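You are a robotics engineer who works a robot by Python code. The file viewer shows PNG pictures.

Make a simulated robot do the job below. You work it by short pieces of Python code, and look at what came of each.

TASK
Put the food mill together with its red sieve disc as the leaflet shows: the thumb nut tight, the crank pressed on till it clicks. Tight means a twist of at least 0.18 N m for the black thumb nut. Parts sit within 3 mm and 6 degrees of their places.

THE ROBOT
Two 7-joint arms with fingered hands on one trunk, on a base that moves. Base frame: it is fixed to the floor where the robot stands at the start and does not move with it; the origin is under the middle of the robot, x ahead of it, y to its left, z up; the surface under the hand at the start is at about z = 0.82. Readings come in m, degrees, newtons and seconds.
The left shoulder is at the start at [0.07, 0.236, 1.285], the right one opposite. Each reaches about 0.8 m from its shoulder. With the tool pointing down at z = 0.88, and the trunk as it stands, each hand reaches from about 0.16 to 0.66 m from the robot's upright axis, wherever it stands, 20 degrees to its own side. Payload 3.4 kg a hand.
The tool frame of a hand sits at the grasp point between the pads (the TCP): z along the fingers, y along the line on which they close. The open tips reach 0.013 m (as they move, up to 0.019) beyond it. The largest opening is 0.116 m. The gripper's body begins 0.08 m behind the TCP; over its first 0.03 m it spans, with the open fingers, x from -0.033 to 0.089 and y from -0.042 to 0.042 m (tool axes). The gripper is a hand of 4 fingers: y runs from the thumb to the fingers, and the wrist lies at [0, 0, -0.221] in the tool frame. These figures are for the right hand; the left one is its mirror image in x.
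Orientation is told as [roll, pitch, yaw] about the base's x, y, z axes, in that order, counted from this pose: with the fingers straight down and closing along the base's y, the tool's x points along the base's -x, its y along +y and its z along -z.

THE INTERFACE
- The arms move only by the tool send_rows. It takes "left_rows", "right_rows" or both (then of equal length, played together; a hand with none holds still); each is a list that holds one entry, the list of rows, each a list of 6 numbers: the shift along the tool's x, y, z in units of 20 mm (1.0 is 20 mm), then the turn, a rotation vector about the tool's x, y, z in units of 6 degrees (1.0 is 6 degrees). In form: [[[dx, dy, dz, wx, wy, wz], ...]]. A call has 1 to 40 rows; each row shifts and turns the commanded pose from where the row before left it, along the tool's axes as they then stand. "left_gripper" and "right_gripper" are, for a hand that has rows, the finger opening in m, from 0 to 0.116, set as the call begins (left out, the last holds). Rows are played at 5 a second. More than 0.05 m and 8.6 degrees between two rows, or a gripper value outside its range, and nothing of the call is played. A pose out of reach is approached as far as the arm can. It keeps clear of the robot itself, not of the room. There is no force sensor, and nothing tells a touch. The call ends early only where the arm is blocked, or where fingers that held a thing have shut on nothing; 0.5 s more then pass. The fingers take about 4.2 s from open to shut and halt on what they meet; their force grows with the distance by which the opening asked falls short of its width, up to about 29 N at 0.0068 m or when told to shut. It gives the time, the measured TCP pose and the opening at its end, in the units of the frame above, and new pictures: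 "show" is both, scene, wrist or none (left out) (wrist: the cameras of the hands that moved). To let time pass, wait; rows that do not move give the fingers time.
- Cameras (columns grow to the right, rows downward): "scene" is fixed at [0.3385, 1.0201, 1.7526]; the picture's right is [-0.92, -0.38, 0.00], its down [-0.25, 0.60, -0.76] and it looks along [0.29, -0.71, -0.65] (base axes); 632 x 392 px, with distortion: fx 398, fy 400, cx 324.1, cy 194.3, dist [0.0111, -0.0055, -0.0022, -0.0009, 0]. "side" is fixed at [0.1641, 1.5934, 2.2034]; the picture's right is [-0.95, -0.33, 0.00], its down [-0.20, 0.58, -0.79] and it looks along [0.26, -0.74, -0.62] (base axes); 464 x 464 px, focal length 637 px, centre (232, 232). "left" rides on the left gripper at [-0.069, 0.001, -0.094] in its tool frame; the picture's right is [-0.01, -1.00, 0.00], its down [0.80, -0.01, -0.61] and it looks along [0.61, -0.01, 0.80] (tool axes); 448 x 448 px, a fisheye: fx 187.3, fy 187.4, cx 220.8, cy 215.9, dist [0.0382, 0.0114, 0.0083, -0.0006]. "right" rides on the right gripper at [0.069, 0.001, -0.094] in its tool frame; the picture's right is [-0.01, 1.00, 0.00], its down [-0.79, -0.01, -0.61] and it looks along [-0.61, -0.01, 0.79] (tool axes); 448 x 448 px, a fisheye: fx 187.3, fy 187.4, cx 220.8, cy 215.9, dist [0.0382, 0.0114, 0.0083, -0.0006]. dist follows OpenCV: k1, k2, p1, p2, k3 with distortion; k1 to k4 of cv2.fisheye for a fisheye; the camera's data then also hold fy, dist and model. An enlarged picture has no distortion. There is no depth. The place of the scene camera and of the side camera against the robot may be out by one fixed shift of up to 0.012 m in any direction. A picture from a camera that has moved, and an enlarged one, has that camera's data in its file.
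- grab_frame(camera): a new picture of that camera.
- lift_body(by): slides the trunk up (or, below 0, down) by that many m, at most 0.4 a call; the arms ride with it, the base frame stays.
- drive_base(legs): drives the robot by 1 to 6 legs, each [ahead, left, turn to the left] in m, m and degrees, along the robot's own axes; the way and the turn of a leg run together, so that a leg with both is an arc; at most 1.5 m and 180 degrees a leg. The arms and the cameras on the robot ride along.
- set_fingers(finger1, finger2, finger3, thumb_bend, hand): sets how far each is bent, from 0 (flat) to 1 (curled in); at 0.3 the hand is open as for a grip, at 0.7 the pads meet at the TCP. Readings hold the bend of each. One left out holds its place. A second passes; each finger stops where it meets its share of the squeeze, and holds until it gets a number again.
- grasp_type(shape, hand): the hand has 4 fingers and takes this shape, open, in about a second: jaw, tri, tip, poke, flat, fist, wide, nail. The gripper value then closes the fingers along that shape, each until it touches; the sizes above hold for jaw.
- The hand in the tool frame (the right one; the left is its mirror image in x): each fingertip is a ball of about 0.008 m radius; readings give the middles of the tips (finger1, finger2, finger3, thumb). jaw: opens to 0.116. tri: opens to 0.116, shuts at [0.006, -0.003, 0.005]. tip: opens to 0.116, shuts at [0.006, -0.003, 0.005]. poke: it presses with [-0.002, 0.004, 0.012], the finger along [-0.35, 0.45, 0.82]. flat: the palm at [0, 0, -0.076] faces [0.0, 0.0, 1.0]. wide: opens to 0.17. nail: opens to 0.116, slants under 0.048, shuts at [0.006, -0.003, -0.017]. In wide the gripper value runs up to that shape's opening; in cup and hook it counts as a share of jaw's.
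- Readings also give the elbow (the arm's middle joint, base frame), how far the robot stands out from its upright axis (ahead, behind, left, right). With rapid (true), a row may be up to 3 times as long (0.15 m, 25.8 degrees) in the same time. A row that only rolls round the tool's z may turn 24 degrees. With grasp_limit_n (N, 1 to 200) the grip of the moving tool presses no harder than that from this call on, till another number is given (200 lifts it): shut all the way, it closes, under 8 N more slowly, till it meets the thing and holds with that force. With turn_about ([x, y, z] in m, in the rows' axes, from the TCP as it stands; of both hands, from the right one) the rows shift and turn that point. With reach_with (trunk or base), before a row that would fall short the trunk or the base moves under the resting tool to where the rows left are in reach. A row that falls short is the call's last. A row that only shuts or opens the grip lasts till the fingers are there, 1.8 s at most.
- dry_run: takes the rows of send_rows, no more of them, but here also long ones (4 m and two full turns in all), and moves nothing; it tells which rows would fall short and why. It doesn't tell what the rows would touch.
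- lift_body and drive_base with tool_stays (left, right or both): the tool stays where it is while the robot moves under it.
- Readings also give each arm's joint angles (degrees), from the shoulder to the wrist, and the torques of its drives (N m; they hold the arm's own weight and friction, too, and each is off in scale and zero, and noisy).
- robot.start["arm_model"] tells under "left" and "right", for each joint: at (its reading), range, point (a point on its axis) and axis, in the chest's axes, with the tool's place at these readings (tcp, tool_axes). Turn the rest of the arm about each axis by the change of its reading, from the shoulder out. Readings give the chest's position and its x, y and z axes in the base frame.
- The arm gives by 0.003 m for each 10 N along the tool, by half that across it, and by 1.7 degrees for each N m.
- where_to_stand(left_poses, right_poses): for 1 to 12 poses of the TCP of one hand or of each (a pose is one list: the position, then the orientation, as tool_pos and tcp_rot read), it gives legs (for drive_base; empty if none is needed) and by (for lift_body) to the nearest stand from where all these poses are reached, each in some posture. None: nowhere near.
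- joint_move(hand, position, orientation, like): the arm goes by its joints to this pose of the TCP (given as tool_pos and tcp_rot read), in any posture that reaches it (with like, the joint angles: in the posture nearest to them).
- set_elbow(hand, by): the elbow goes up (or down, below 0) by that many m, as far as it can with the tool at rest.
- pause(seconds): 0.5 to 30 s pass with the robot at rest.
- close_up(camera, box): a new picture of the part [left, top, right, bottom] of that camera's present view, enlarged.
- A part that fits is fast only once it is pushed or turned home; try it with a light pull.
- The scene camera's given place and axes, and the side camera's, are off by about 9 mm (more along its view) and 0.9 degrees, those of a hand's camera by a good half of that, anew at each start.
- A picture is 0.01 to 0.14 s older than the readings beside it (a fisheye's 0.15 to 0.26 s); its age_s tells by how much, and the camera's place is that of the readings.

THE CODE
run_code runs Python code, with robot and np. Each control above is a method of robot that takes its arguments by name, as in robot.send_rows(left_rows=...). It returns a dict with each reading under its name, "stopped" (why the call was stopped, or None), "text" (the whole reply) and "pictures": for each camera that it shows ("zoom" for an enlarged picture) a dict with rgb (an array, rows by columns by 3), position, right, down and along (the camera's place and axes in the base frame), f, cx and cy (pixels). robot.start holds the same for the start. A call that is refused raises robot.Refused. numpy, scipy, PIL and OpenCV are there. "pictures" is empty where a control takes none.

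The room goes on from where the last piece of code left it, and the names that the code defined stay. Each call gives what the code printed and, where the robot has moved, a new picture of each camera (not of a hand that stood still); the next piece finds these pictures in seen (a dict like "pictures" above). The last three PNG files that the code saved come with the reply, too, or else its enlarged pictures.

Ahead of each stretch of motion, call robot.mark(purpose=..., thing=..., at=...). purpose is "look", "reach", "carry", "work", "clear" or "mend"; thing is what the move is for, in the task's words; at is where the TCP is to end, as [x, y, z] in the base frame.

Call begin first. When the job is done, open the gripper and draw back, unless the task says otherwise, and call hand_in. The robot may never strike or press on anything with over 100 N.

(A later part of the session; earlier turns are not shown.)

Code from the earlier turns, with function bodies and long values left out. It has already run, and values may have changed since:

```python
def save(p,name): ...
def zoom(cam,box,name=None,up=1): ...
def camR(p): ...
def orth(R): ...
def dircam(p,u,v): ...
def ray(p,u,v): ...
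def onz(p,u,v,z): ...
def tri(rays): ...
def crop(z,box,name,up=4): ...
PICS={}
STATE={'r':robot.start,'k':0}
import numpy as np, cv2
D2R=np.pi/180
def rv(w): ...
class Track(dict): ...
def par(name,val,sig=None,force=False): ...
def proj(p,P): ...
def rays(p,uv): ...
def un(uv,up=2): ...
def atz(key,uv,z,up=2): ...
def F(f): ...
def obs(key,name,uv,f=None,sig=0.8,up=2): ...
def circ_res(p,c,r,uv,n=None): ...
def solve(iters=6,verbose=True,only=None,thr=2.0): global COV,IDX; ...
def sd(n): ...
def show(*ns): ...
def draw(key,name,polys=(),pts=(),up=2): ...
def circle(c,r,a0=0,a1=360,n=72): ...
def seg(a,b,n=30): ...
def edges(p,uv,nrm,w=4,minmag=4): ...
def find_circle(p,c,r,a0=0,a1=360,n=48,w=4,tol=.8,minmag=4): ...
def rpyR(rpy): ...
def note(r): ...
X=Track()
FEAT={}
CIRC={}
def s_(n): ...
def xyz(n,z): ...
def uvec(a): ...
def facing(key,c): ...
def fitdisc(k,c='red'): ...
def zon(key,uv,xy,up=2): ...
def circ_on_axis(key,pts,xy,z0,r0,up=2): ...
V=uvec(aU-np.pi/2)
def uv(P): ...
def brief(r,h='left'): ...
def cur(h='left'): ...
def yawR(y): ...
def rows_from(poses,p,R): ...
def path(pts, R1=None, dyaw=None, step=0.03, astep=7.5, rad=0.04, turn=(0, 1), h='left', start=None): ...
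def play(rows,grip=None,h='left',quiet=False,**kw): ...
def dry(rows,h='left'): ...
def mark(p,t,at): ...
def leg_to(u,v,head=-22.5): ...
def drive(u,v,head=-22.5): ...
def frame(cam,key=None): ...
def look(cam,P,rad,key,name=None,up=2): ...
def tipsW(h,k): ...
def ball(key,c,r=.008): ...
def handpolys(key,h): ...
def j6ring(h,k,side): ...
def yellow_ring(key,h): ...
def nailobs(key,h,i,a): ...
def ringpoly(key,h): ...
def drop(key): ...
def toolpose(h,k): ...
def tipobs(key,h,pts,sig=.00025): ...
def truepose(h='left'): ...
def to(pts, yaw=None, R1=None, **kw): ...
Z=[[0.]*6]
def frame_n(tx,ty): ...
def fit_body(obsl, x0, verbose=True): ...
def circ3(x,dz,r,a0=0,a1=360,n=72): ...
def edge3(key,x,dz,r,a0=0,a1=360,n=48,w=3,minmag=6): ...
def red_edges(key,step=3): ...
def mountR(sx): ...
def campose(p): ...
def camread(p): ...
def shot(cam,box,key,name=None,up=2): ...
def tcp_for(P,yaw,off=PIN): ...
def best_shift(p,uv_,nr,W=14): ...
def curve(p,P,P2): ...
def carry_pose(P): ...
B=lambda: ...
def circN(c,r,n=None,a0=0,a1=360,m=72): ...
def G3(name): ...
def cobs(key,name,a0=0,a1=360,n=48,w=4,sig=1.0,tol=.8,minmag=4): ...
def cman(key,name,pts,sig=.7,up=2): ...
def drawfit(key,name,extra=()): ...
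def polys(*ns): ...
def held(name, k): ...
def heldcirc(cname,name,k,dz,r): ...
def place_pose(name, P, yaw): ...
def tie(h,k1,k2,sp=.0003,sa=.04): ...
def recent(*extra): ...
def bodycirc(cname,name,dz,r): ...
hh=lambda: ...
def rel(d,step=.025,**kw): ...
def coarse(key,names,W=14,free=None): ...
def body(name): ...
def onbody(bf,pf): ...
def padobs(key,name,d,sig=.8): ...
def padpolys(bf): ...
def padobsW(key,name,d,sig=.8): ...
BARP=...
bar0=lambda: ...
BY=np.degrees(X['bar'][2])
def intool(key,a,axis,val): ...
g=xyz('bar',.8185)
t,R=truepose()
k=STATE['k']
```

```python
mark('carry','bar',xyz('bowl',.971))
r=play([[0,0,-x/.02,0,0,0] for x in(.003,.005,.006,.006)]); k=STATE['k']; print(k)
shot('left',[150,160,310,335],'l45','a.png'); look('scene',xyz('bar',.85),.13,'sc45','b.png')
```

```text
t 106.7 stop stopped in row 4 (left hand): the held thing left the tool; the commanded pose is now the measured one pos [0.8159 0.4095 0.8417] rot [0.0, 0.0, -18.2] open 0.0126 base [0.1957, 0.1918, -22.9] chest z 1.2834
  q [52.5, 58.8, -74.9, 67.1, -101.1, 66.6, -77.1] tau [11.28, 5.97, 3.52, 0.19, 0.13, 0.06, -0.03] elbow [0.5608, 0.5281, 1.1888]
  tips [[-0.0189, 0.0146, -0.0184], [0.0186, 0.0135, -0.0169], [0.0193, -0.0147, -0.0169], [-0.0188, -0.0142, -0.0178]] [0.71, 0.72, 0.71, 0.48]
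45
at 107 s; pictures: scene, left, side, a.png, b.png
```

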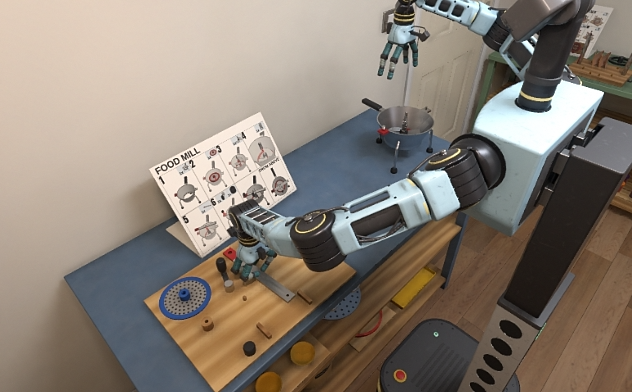

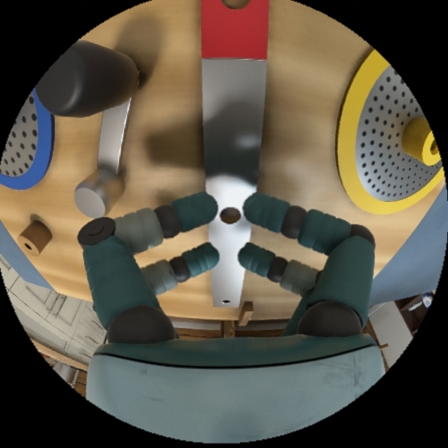

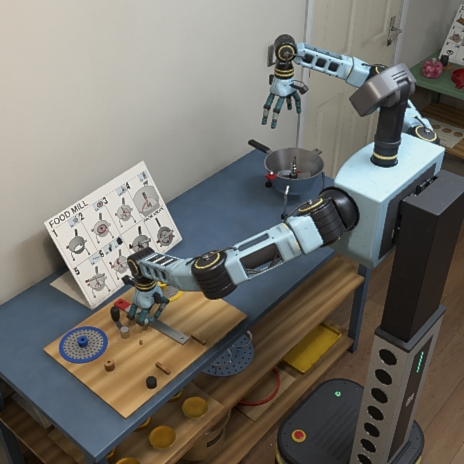

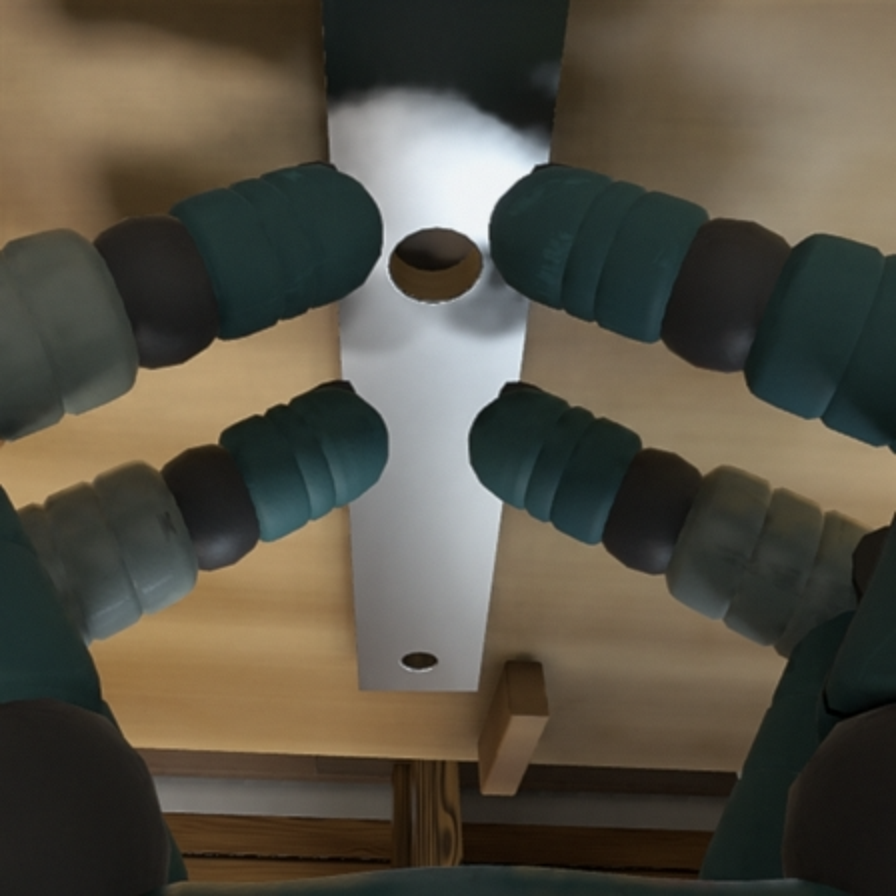

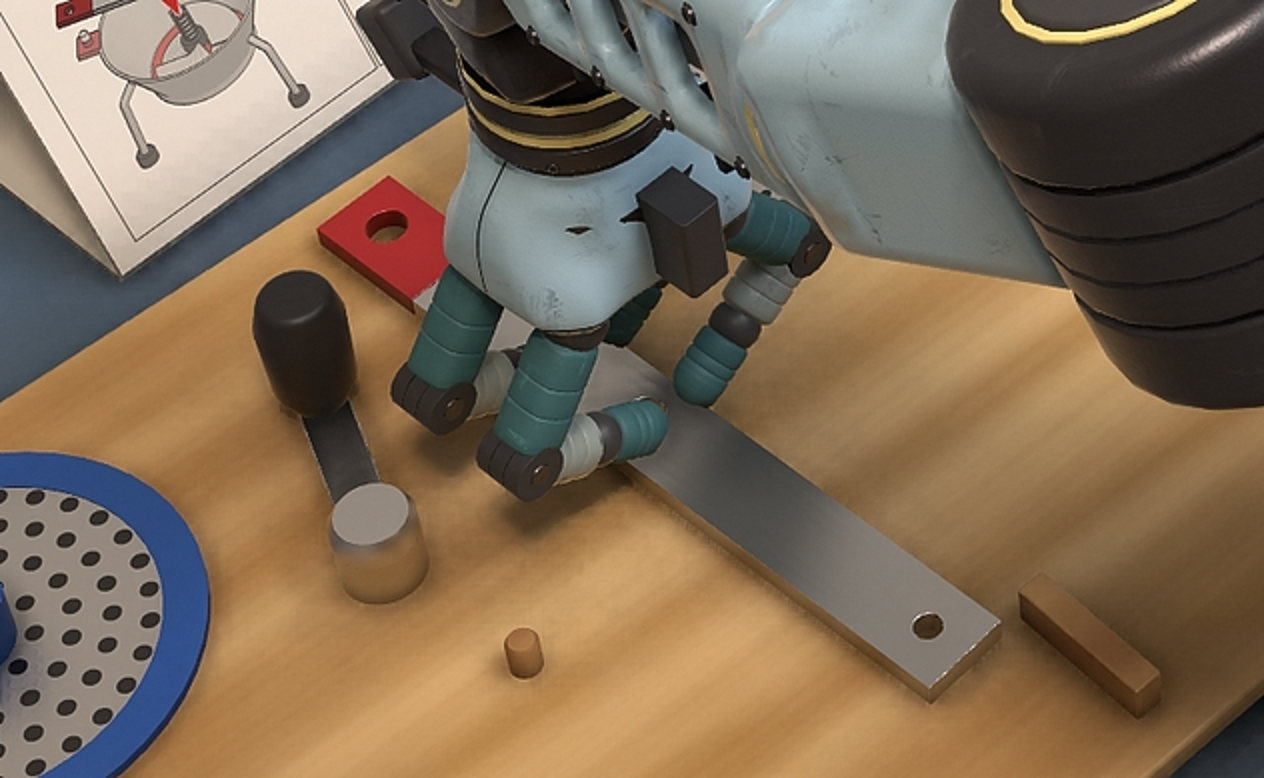

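```python
ZB=.829
par('bar2',X['bar'],[.005,.005,.05]); bar2=lambda:(xyz('bar2',s_('z_bar')),rv([0,0,X['bar2'][2]]))
def barcircs(pre,bf):
    for i in(1,2,3): CIRC['%s%d'%(pre,i)]=lambda i=i:(onbody(bf,BARP['h%d'%i])(),s_('r_bh%d'%i),bf()[1][:,2])
barcircs('b2h',bar2)
for n,a in dict(h1=(386,226),h3=(928,626),ce1=(932,686),ce2=(1000,622),cr2=(389,177),cr1=(318,229)).items(): obs('sc45',n,a,onbody(bar2,BARP[n]))
for n,a in dict(h2=(435,267),h3=(420,661),ce1=(360,690),ce2=(477,691)).items(): obs('l45',n,a,onbody(bar2,BARP[n]))
solve(3,False,only=recent('bar2')); print(X['bar2'],X['bar']); t,R=truepose(); print(t)
def inbar(P): c,R=bar2(); return ((np.atleast_2d(P)-c)@R).round(4)
shot('scene',[235,275,330,345],'sc45f','a.png'); shot('side',[135,315,225,405],'sd45f','b.png')
print('peg',inbar(atz('sc45',(525,668),ZB)),zon('sc45',(521,641),X['spring']))
print('crank',atz('sc45',(371,514),X['crank'][2]),inbar(atz('sc45',(371,514),X['crank'][2])))
```

```text
[ 0.8143  0.4077 -0.3107] [ 0.8154  0.409  -0.3178]
[0.8169 0.4082 0.8404]
peg [[-0.0366  0.0807 -0.0077]] (np.float64(0.8405613281312694), np.float64(6.179475891833994e-05))
crank [0.8606 0.4807 0.8548] [[0.0218 0.0837 0.0181]]
at 107 s; pictures: a.png, b.png
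```

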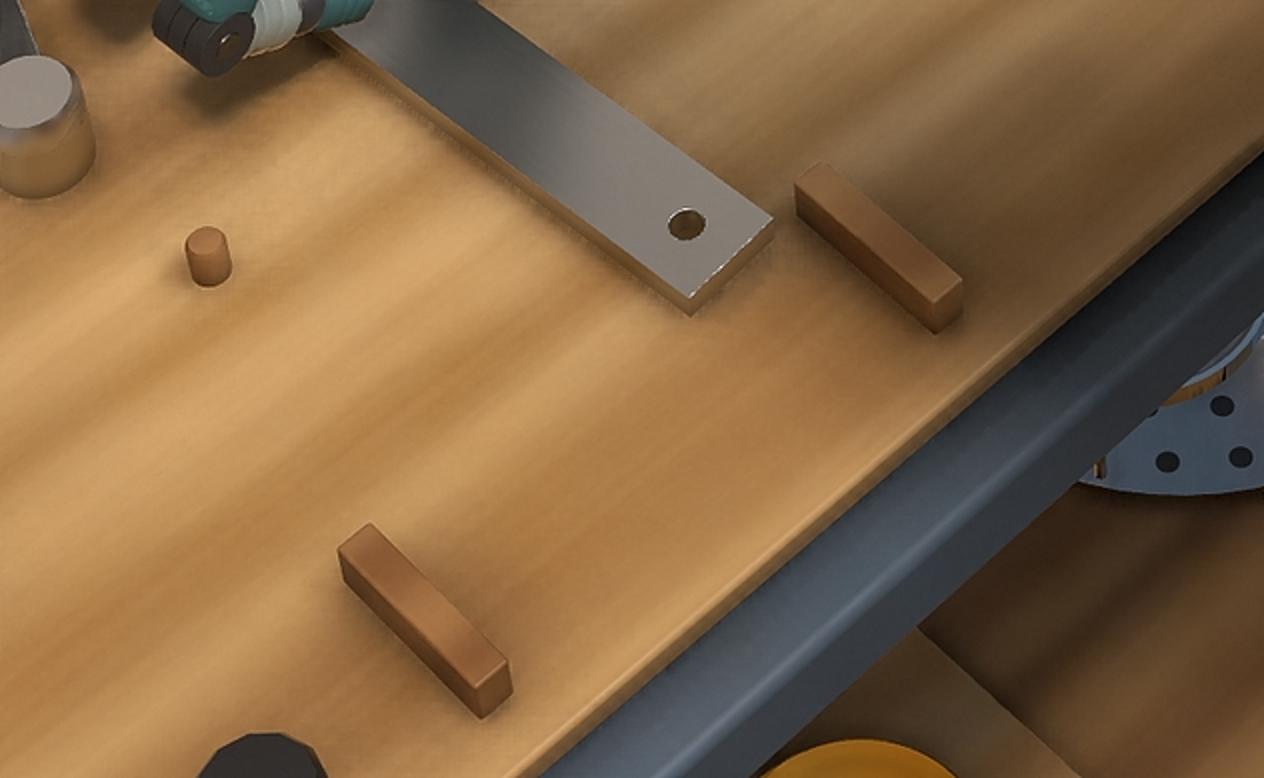

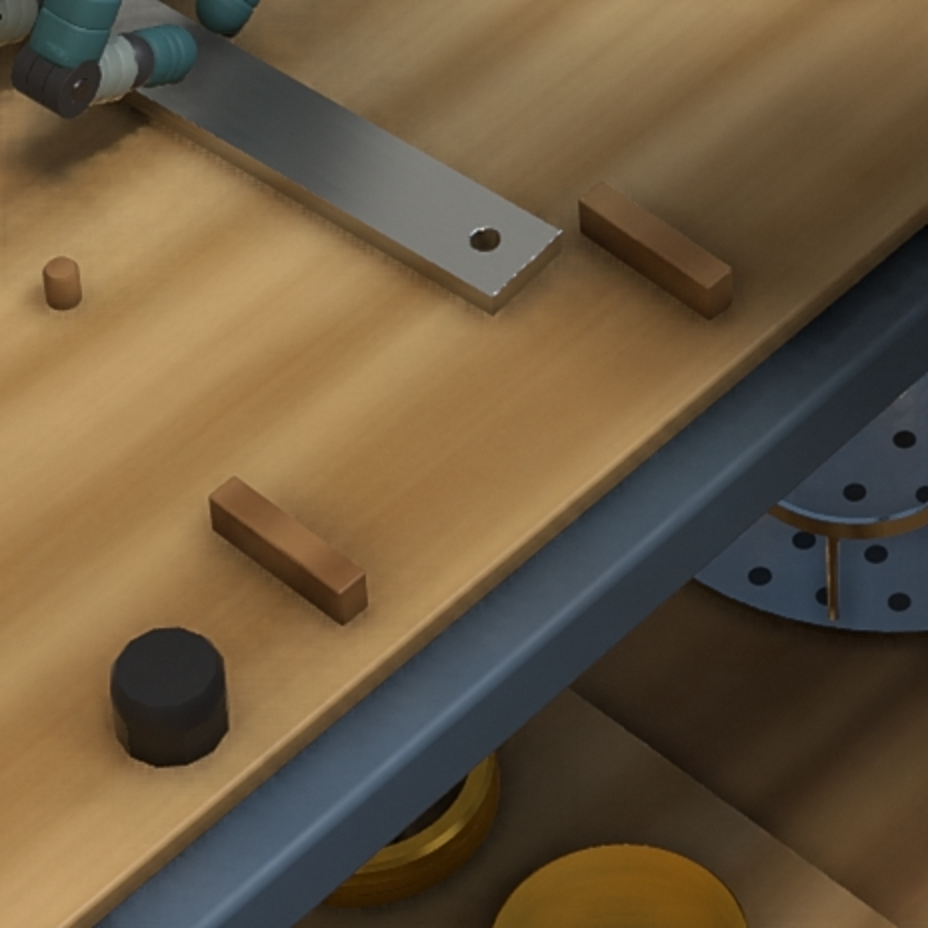

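```python
print('rest R',inbar(atz('sc45f',[(797,214),(936,334),(962,314)],ZB)),zon('sc45f',(935,303),atz('sc45f',(936,334),ZB)))
print('rest L',inbar(atz('sc45f',[(344,581),(481,718),(512,692)],ZB)))
E=atz('sc45f',[(510,772),(900,441),(1255,142)],ZB); print('edge',inbar(E),uv(E))
E2=atz('sd45f',[(65,922),(500,560),(922,206)],ZB); print('edge',inbar(E2),uv(E2))
print('edge from left cam',uv(atz('l45',[(130,748),(350,758),(700,772)],ZB)))
o,d=rays(PICS['sc45f'],un([(540,777),(900,466),(1262,152)])); ve=uv(E)[:,1].mean(); print('board foot z',[(o+x*(ve-.001-o@V)/(x@V))[2] for x in d])
print('table edge',uv(atz('sc45f',[(665,775),(1000,480)],.819)))
print(uv(X['bar2'][:2]),uv(atz('sc45f',[(797,214),(936,334),(512,692)],ZB)))
```

```text
rest R [[-0.1351 -0.0231 -0.0077]
 [-0.1843 -0.0191 -0.0077]
 [-0.1854 -0.0273 -0.0077]] (np.float64(0.8415956634567278), np.float64(0.0001592112023070848))
rest L [[-0.1235  0.1168 -0.0077]
 [-0.1722  0.1205 -0.0077]
 [-0.173   0.1117 -0.0077]]
edge [[-0.1865  0.1255 -0.0077]
 [-0.1972  0.0083 -0.0077]
 [-0.2086 -0.1117 -0.0077]] [[0.7982 0.3999]
 [0.6805 0.3989]
 [0.56   0.3974]]
edge [[-0.1777  0.2328 -0.0077]
 [-0.1915  0.0795 -0.0077]
 [-0.2058 -0.0872 -0.0077]] [[0.9058 0.3998]
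 [0.7519 0.3987]
 [0.5847 0.3981]]
edge from left cam [[0.7587 0.3994]
 [0.692  0.3983]
 [0.5819 0.398 ]]
board foot z [np.float64(0.8219586220611576), np.float64(0.8215420181643937), np.float64(0.8216028984903729)]
table edge [[0.7715 0.3796]
 [0.6671 0.3794]]
[0.6885 0.5961] [[0.6543 0.4634]
 [0.6543 0.414 ]
 [0.7855 0.4145]]
at 107 s; pictures: none, as the robot has not moved
```

```python
cB,RB=bar2(); BY=np.degrees(X['bar2'][2])
def barW(a,l,z): return (cB+RB@[a,l,0])*[1,1,0]+[0,0,z]
mark('mend','bar',barW(-.224,.042,.8195))
t,R=truepose(); dry(to([barW(-.045,0,.838),barW(-.045,0,.8195),barW(-.224,.042,.8195),barW(-.224,.042,.812)],BY))
r=play(to([barW(-.045,0,.839),barW(-.045,0,.8193)],BY,step=.012,rad=.006),.044)
r=play(Z*6,0,grasp_limit_n=7); k=STATE['k']; print(k)
shot('left',[150,130,310,335],'l47','a.png')
if r['left_opening']>.024:
    s=(barW(-.045,0,.8193),yawR(BY))
    r=play(path([barW(-.06,.003,.8193),barW(-.112,.03,.8193),barW(-.18,.038,.8193)],start=s,step=.012,rad=.02)); k=STATE['k']; print(k)
    shot('left',[150,130,310,335],'l48','b.png'); shot('scene',[225,255,335,345],'sc48','c.png')
```

```text
10 rows: every row is in reach
left fingertips at the last pose, as now bent (base frame): [[0.634, 0.522, 0.829], [0.598, 0.533, 0.829], [0.591, 0.512, 0.829], [0.627, 0.501, 0.829]]
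t 108.8 stop None pos [0.7698 0.4219 0.8243] rot [0.2, -0.1, -17.7] open 0.0433 base [0.1957, 0.1918, -22.9] chest z 1.2838
  q [46.9, 66.2, -76.1, 78.9, -102.5, 61.3, -70.9] tau [6.06, 3.58, 1.67, -0.08, 0.33, 0.02, -0.01] elbow [0.5403, 0.5577, 1.1964]
  tips [[-0.0197, 0.0266, -0.0153], [0.0185, 0.0273, -0.0147], [0.019, -0.0273, -0.0154], [-0.0193, -0.0275, -0.015]] [0.59, 0.59, 0.59, 0.48]
t 111.0 stop None pos [0.7696 0.4206 0.8209] rot [0.2, 0.0, -17.7] open 0.027 base [0.1957, 0.1918, -22.9] chest z 1.2829
  q [46.8, 65.9, -76.3, 78.7, -102.6, 61.1, -70.7] tau [7.88, 5.92, 2.84, -0.26, 0.09, 0.13, -0.03] elbow [0.5389, 0.557, 1.1976]
  tips [[-0.0188, 0.0212, -0.0181], [0.019, 0.0212, -0.0178], [0.0192, -0.0196, -0.0178], [-0.0185, -0.0206, -0.0178]] [0.66, 0.66, 0.66, 0.48]
47
t 114.2 stop None pos [0.6527 0.4979 0.8209] rot [0.2, 0.0, -17.7] open 0.0266 base [0.1957, 0.1918, -22.9] chest z 1.2829
  q [34.5, 89.5, -80.9, 103.5, -104.6, 45.3, -64.6] tau [3.27, 8.81, 2.27, -0.26, 0.21, 0.23, -0.04] elbow [0.4752, 0.6193, 1.2621]
  tips [[-0.0188, 0.0212, -0.0181], [0.019, 0.0212, -0.0178], [0.0192, -0.0196, -0.0178], [-0.0185, -0.0206, -0.0178]] [0.66, 0.66, 0.66, 0.48]
48
at 114 s; pictures: scene, left, side, a.png, b.png, c.png
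```

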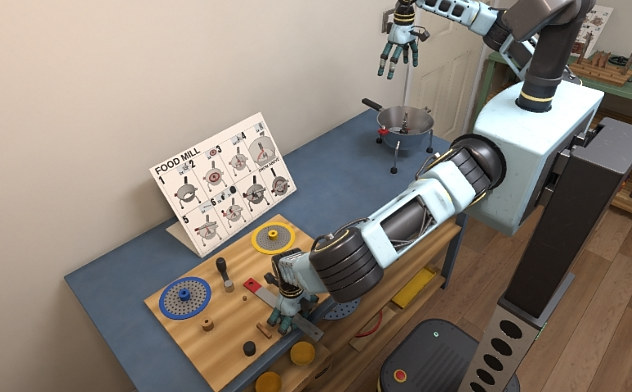

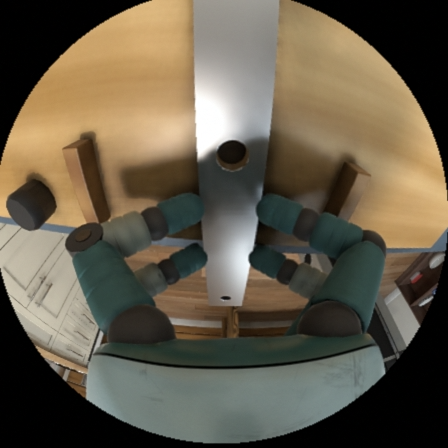

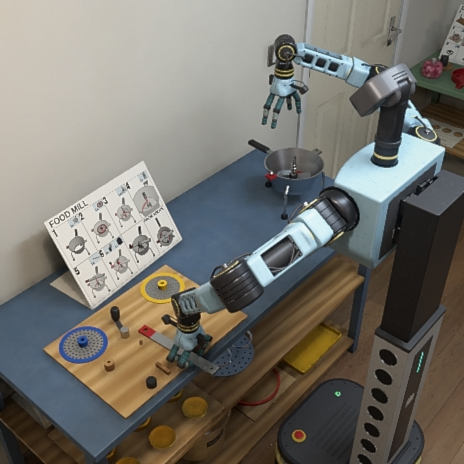

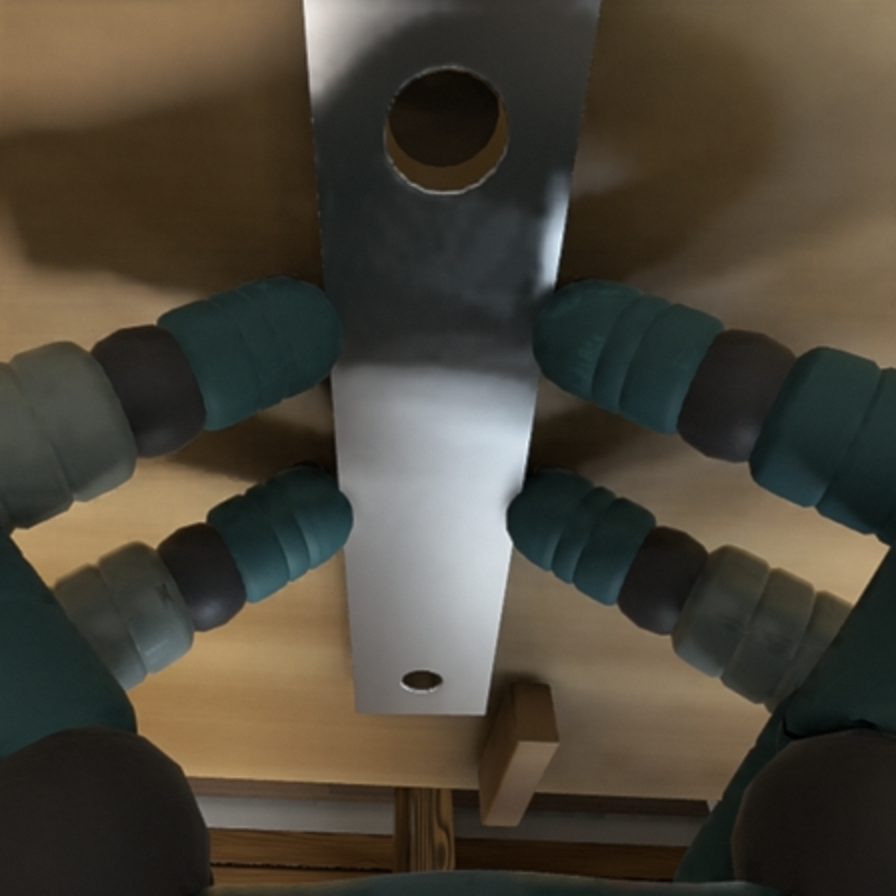

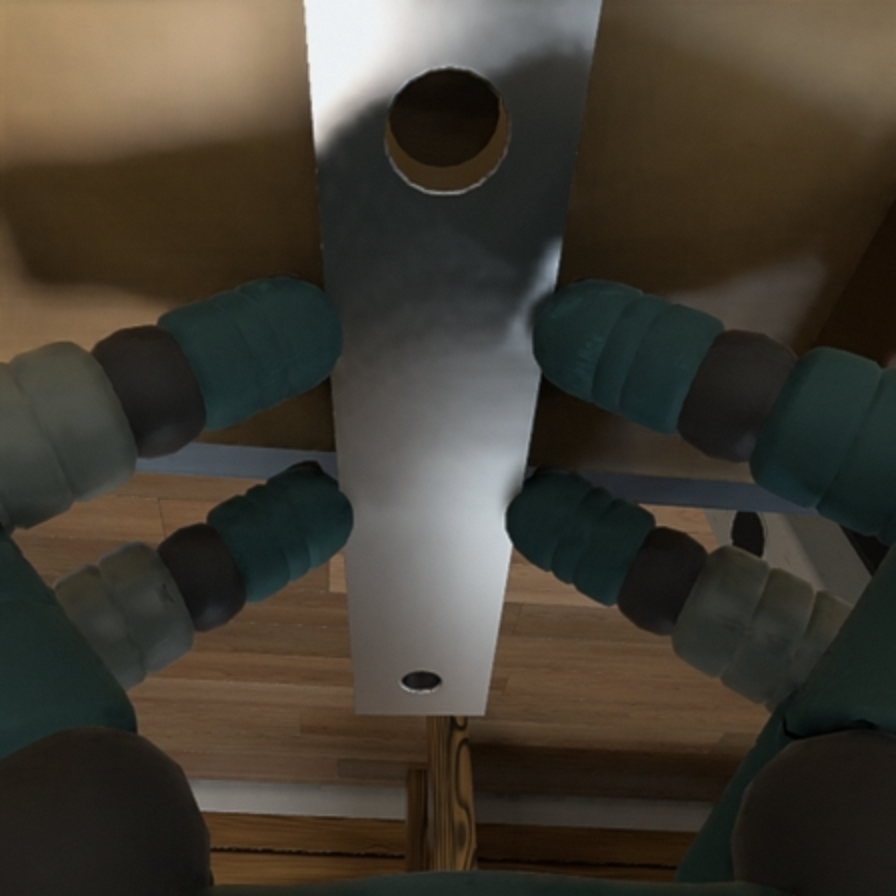

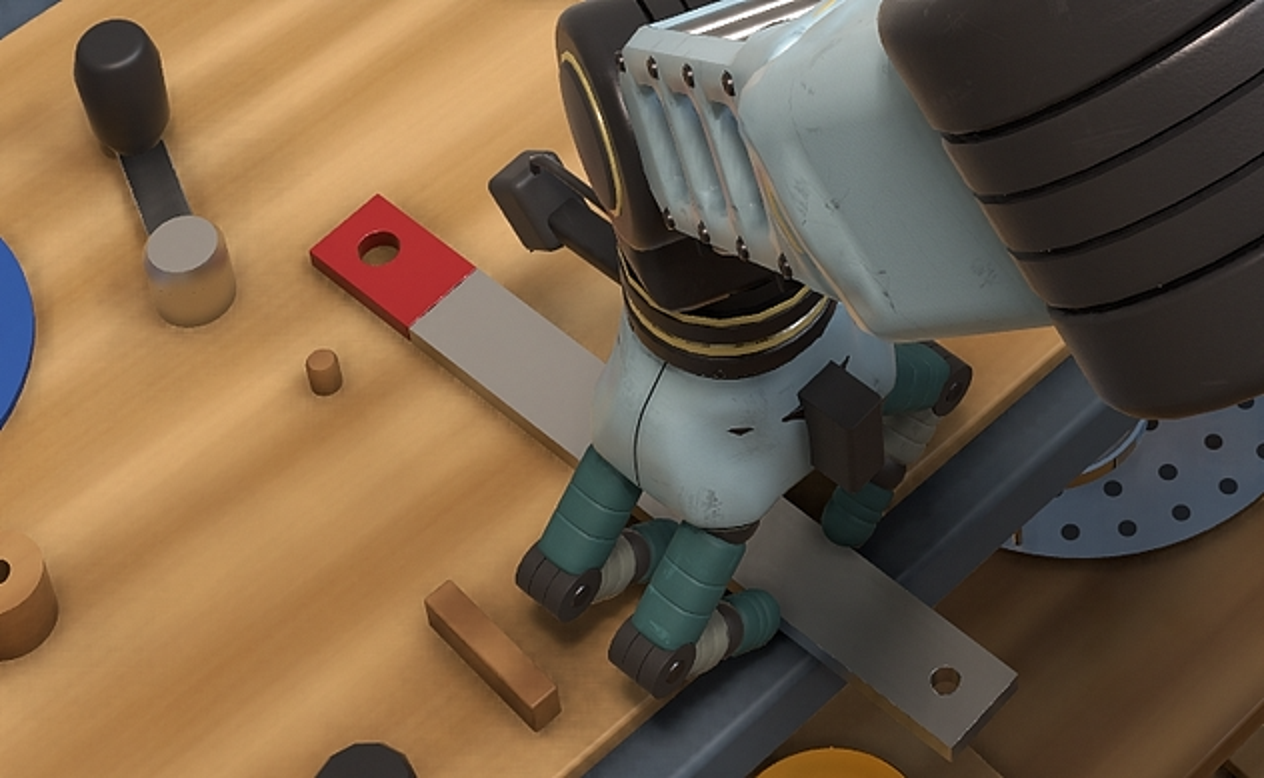

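```python
Hs=atz('sc48',[(379,248),(945,681)],s_('z_bar')); c=Hs.mean(0); print(uv(c),np.linalg.norm(Hs[0]-Hs[1]),inbar(c))
print('centre hole in tool',intool('l48',(447,131),2,-.016))
d=(uv(c)[1]-.4135)/np.cos(4.7*D2R); print(d)
s=(barW(-.18,.038,.8193),yawR(BY))
r=play(path([barW(-.18-d,.042,.8205)],start=s,step=.009)); k=STATE['k']; print(k)
shot('left',[150,110,330,335],'l49','b.png'); shot('scene',[235,270,345,360],'sc49','c.png')
```

```text
[0.7145 0.4583] 0.24004520680946784 [[-0.1352  0.0373  0.    ]]
centre hole in tool [-0.0456  0.0002 -0.016 ]
0.044935014765889465
t 115.8 stop None pos [0.6116 0.5151 0.8205] rot [0.2, 0.0, -17.7] open 0.0266 base [0.1957, 0.1918, -22.9] chest z 1.2835
  q [30.9, 95.5, -83.8, 109.7, -108.0, 39.0, -61.4] tau [2.48, 9.49, 2.07, -0.34, 0.16, 0.14, -0.05] elbow [0.4587, 0.6296, 1.2827]
  tips [[-0.0188, 0.0212, -0.0181], [0.019, 0.0212, -0.0178], [0.0192, -0.0196, -0.0178], [-0.0185, -0.0206, -0.0178]] [0.66, 0.66, 0.66, 0.48]
49
at 116 s; pictures: scene, left, side, b.png, c.png
```

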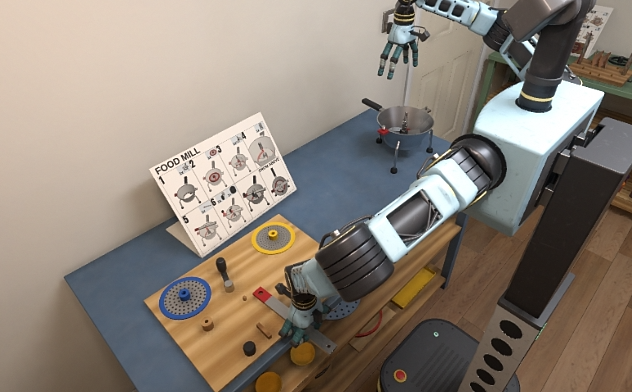

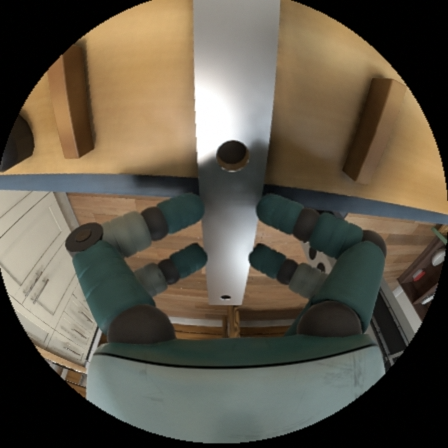

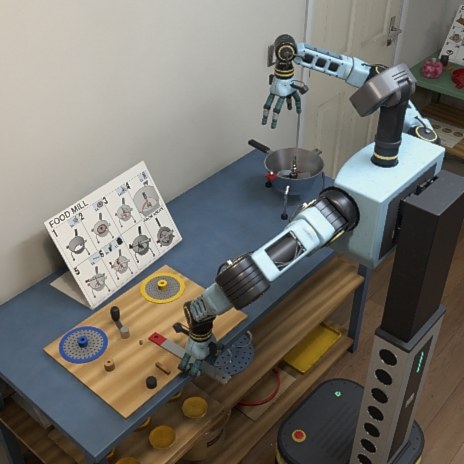

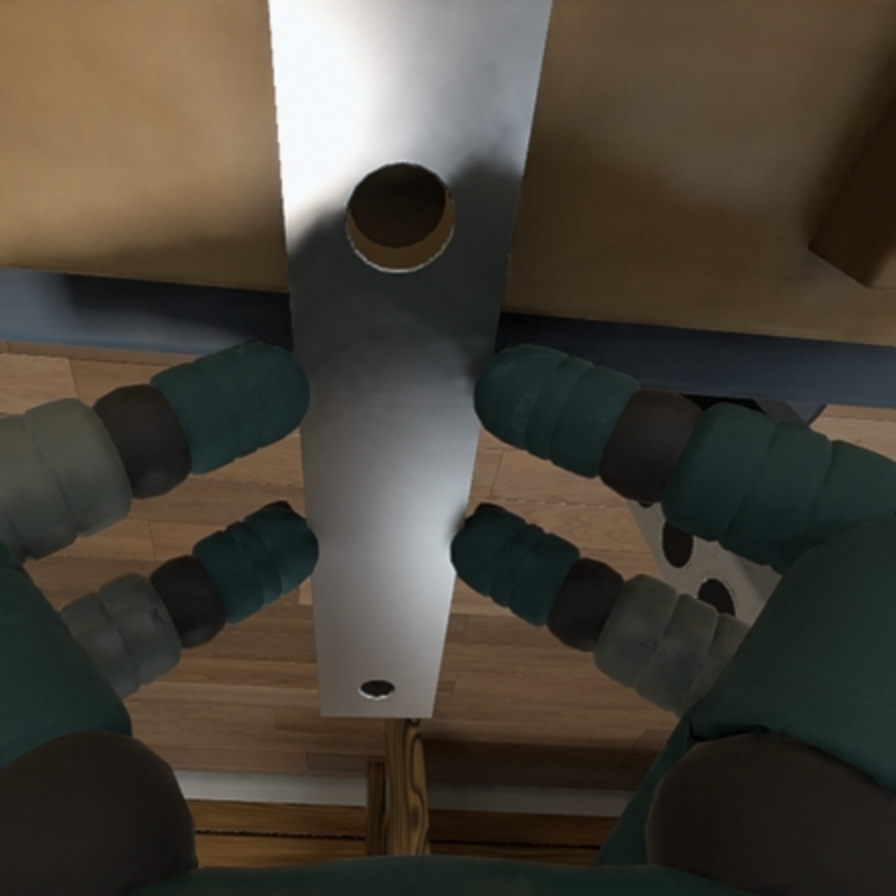

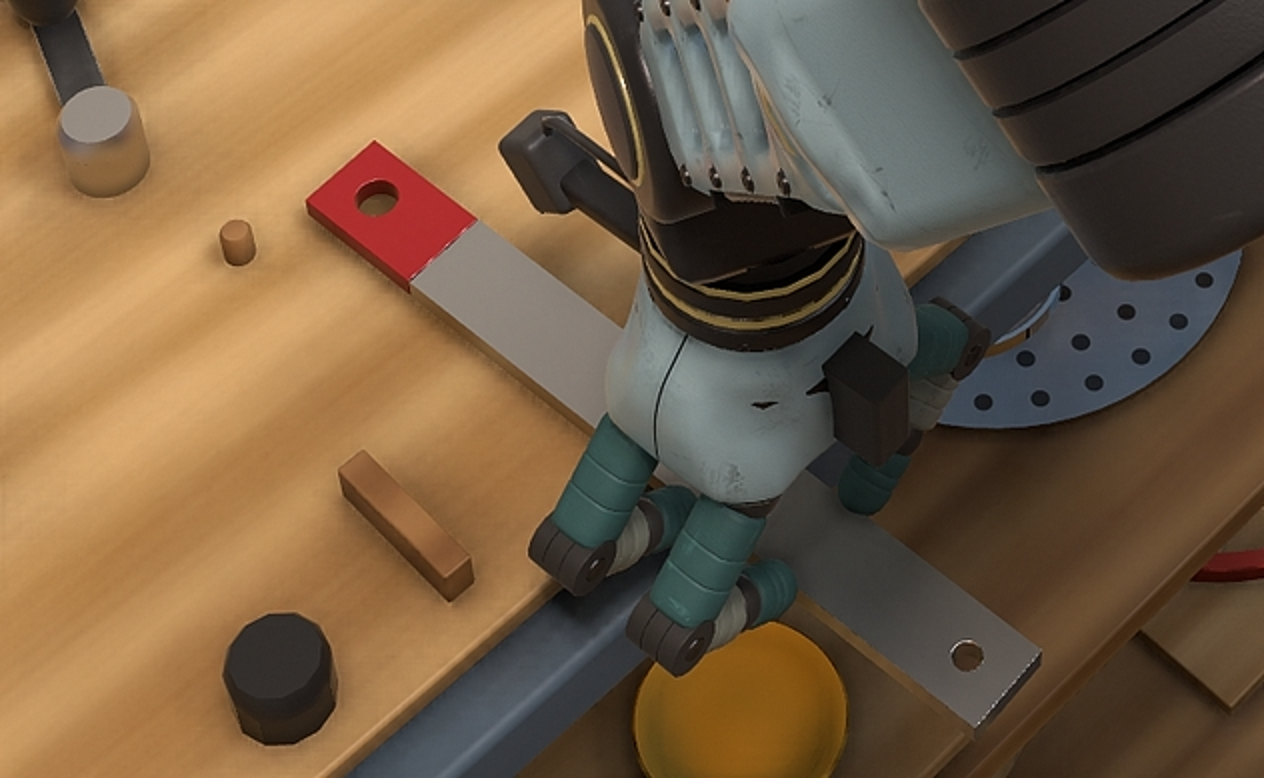

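```python
Hs=atz('sc49',[(377,197),(967,656)],s_('z_bar')); c=Hs.mean(0); print(uv(c),np.linalg.norm(Hs[0]-Hs[1]))
e1=intool('l49',(250,289),2,-.0085); e2=intool('l49',(550,317),2,-.0085); print('edge in tool',e1,e2,'hole',intool('l49',(400,218),2,-.016))
if uv(c)[1]>.409 and max(e1[0],e2[0])<-.0265:
    r=play(Z,.036)
    r=play([[0,0,x/.02,0,0,0] for x in(.003,.0033)]); k=STATE['k']; print(k)
    shot('left',[150,110,330,335],'l51','a.png'); shot('scene',[235,270,345,360],'sc51','b.png'); look('side',cur()[0]+[0,0,.015],.045,'sd51','c.png')
```

```text
[0.7152 0.414 ] 0.24134653136747122
edge in tool [-0.0316  0.0224 -0.0085] [-0.0271 -0.0251 -0.0085] hole [-0.0454  0.0001 -0.016 ]
t 117.1 stop None pos [0.6116 0.516  0.8203] rot [0.2, 0.0, -17.7] open 0.0345 base [0.1957, 0.1918, -22.9] chest z 1.2835
  q [30.8, 95.5, -83.9, 109.8, -108.0, 39.0, -61.3] tau [4.03, 9.46, 2.74, -0.51, 0.13, 0.06, -0.05] elbow [0.4587, 0.6296, 1.2827]
  tips [[-0.0193, 0.0258, -0.0171], [0.0196, 0.0247, -0.0172], [0.0188, -0.0246, -0.0172], [-0.0191, -0.0249, -0.0172]] [0.62, 0.62, 0.61, 0.48]
t 117.9 stop None pos [0.6127 0.5175 0.8149] rot [0.2, 0.0, -17.7] open 0.0345 base [0.1957, 0.1918, -22.9] chest z 1.2835
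  q [30.4, 94.5, -84.1, 108.6, -108.3, 38.4, -61.3] tau [3.12, 8.7, 2.36, -0.44, -0.02, -0.07, 0.03] elbow [0.463, 0.6299, 1.2788]
  tips [[-0.0193, 0.0258, -0.0171], [0.0196, 0.0247, -0.0172], [0.0188, -0.0246, -0.0172], [-0.0191, -0.0249, -0.0172]] [0.62, 0.61, 0.61, 0.48]
51
at 118 s; pictures: scene, left, side, a.png, b.png, c.png
```

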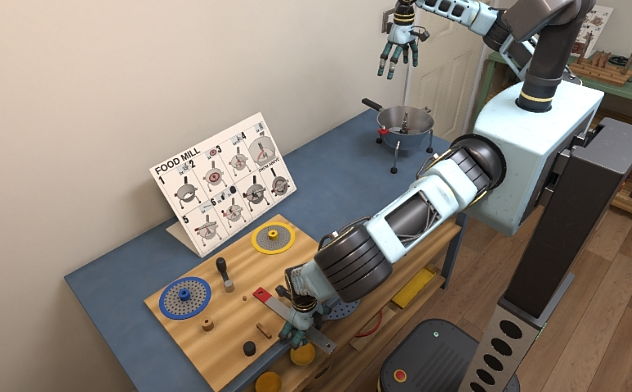

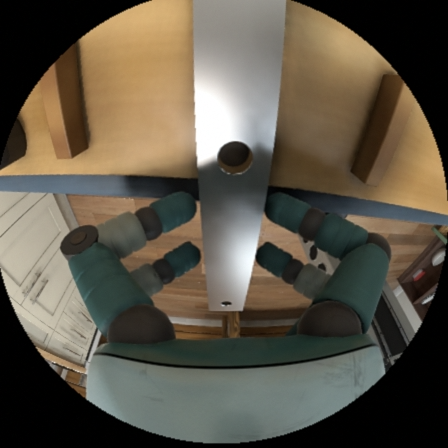

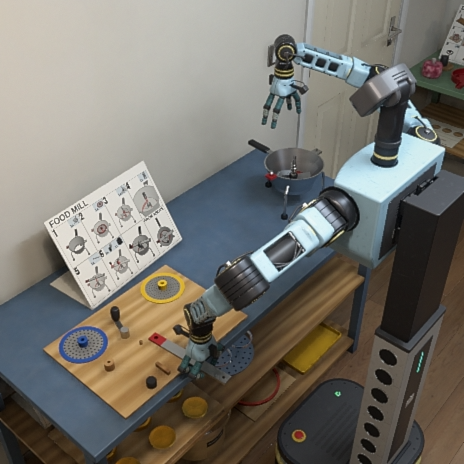

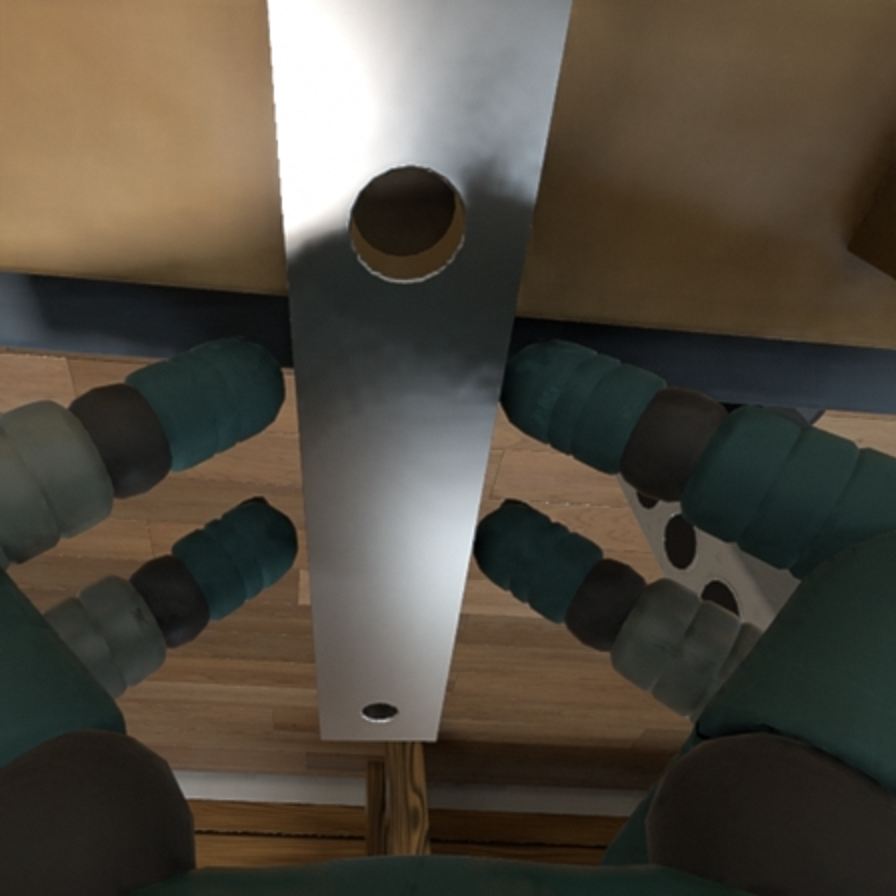

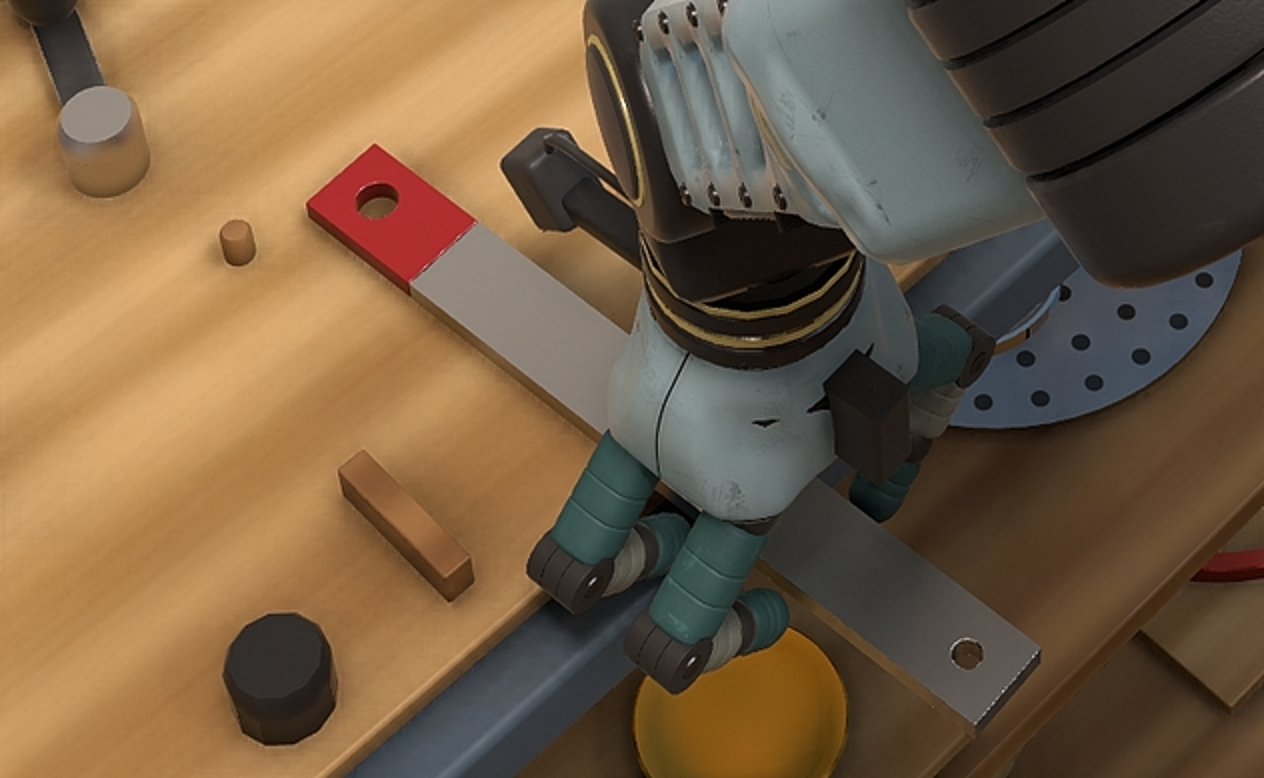

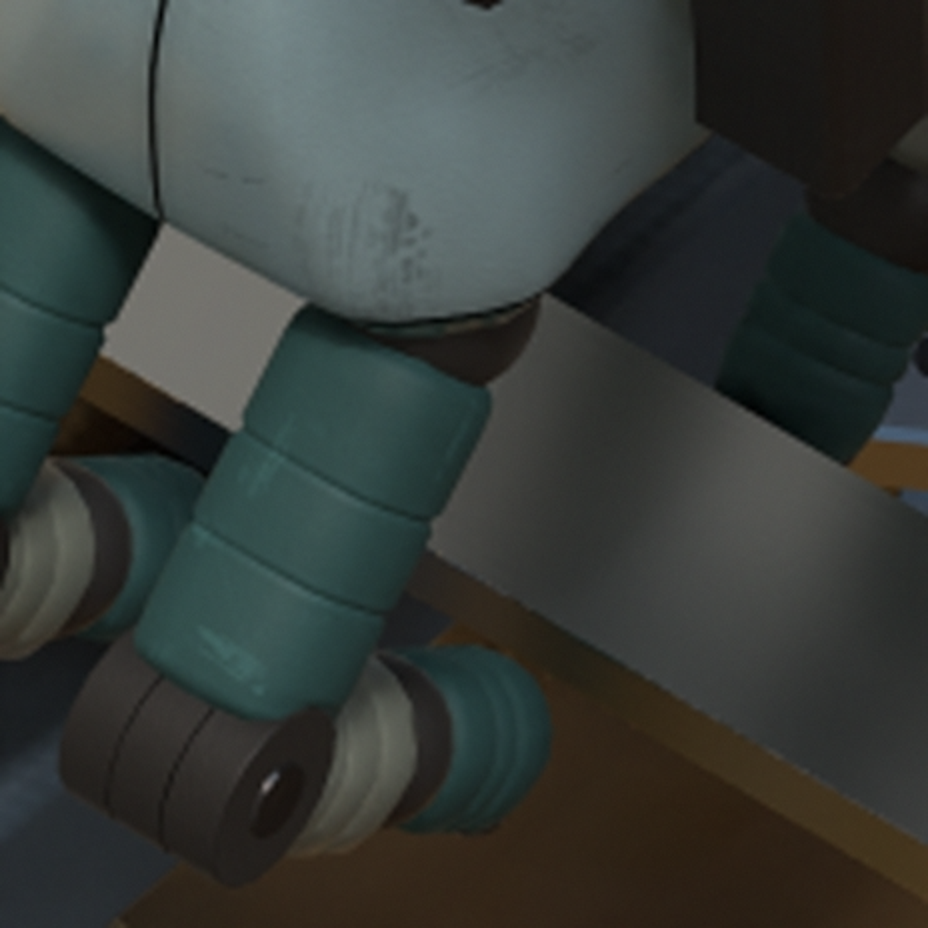

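```python
r=play(Z*5,0,grasp_limit_n=18); shot('left',[150,110,330,335],'l52','a.png')
if r['left_opening']>.02:
    mark('carry','bar',xyz('bowl',.966)-.044*uvec(X['bowl'][2]))
    r=play([[0,0,-x/.02,0,0,0] for x in(.002,.004,.004)]); k=STATE['k']; print(k)
    shot('left',[150,110,330,335],'l53','b.png'); shot('scene',[235,270,345,360],'sc53','c.png')
```

```text
t 119.7 stop None pos [0.6126 0.5175 0.8146] rot [0.2, 0.0, -17.7] open 0.0264 base [0.1957, 0.1918, -22.9] chest z 1.2835
  q [30.4, 94.5, -84.1, 108.6, -108.3, 38.4, -61.3] tau [3.83, 9.41, 2.72, -0.29, 0.01, -0.04, -0.03] elbow [0.4633, 0.6295, 1.2783]
  tips [[-0.019, 0.0198, -0.0178], [0.0186, 0.0198, -0.0183], [0.0192, -0.0205, -0.0192], [-0.0191, -0.0197, -0.0188]] [0.67, 0.67, 0.67, 0.48]
t 120.8 stop None pos [0.6114 0.5166 0.8229] rot [0.2, 0.0, -17.7] open 0.0264 base [0.1957, 0.1918, -22.9] chest z 1.2835
  q [30.7, 96.1, -83.6, 110.3, -107.7, 39.2, -61.6] tau [4.29, 9.86, 2.86, 0.17, 0.11, 0.03, -0.06] elbow [0.4612, 0.6342, 1.2842]
  tips [[-0.019, 0.0198, -0.0178], [0.0186, 0.0198, -0.0183], [0.0192, -0.0205, -0.0192], [-0.0191, -0.0197, -0.0188]] [0.67, 0.67, 0.67, 0.48]
53
at 121 s; pictures: scene, left, side, a.png, b.png, c.png
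```

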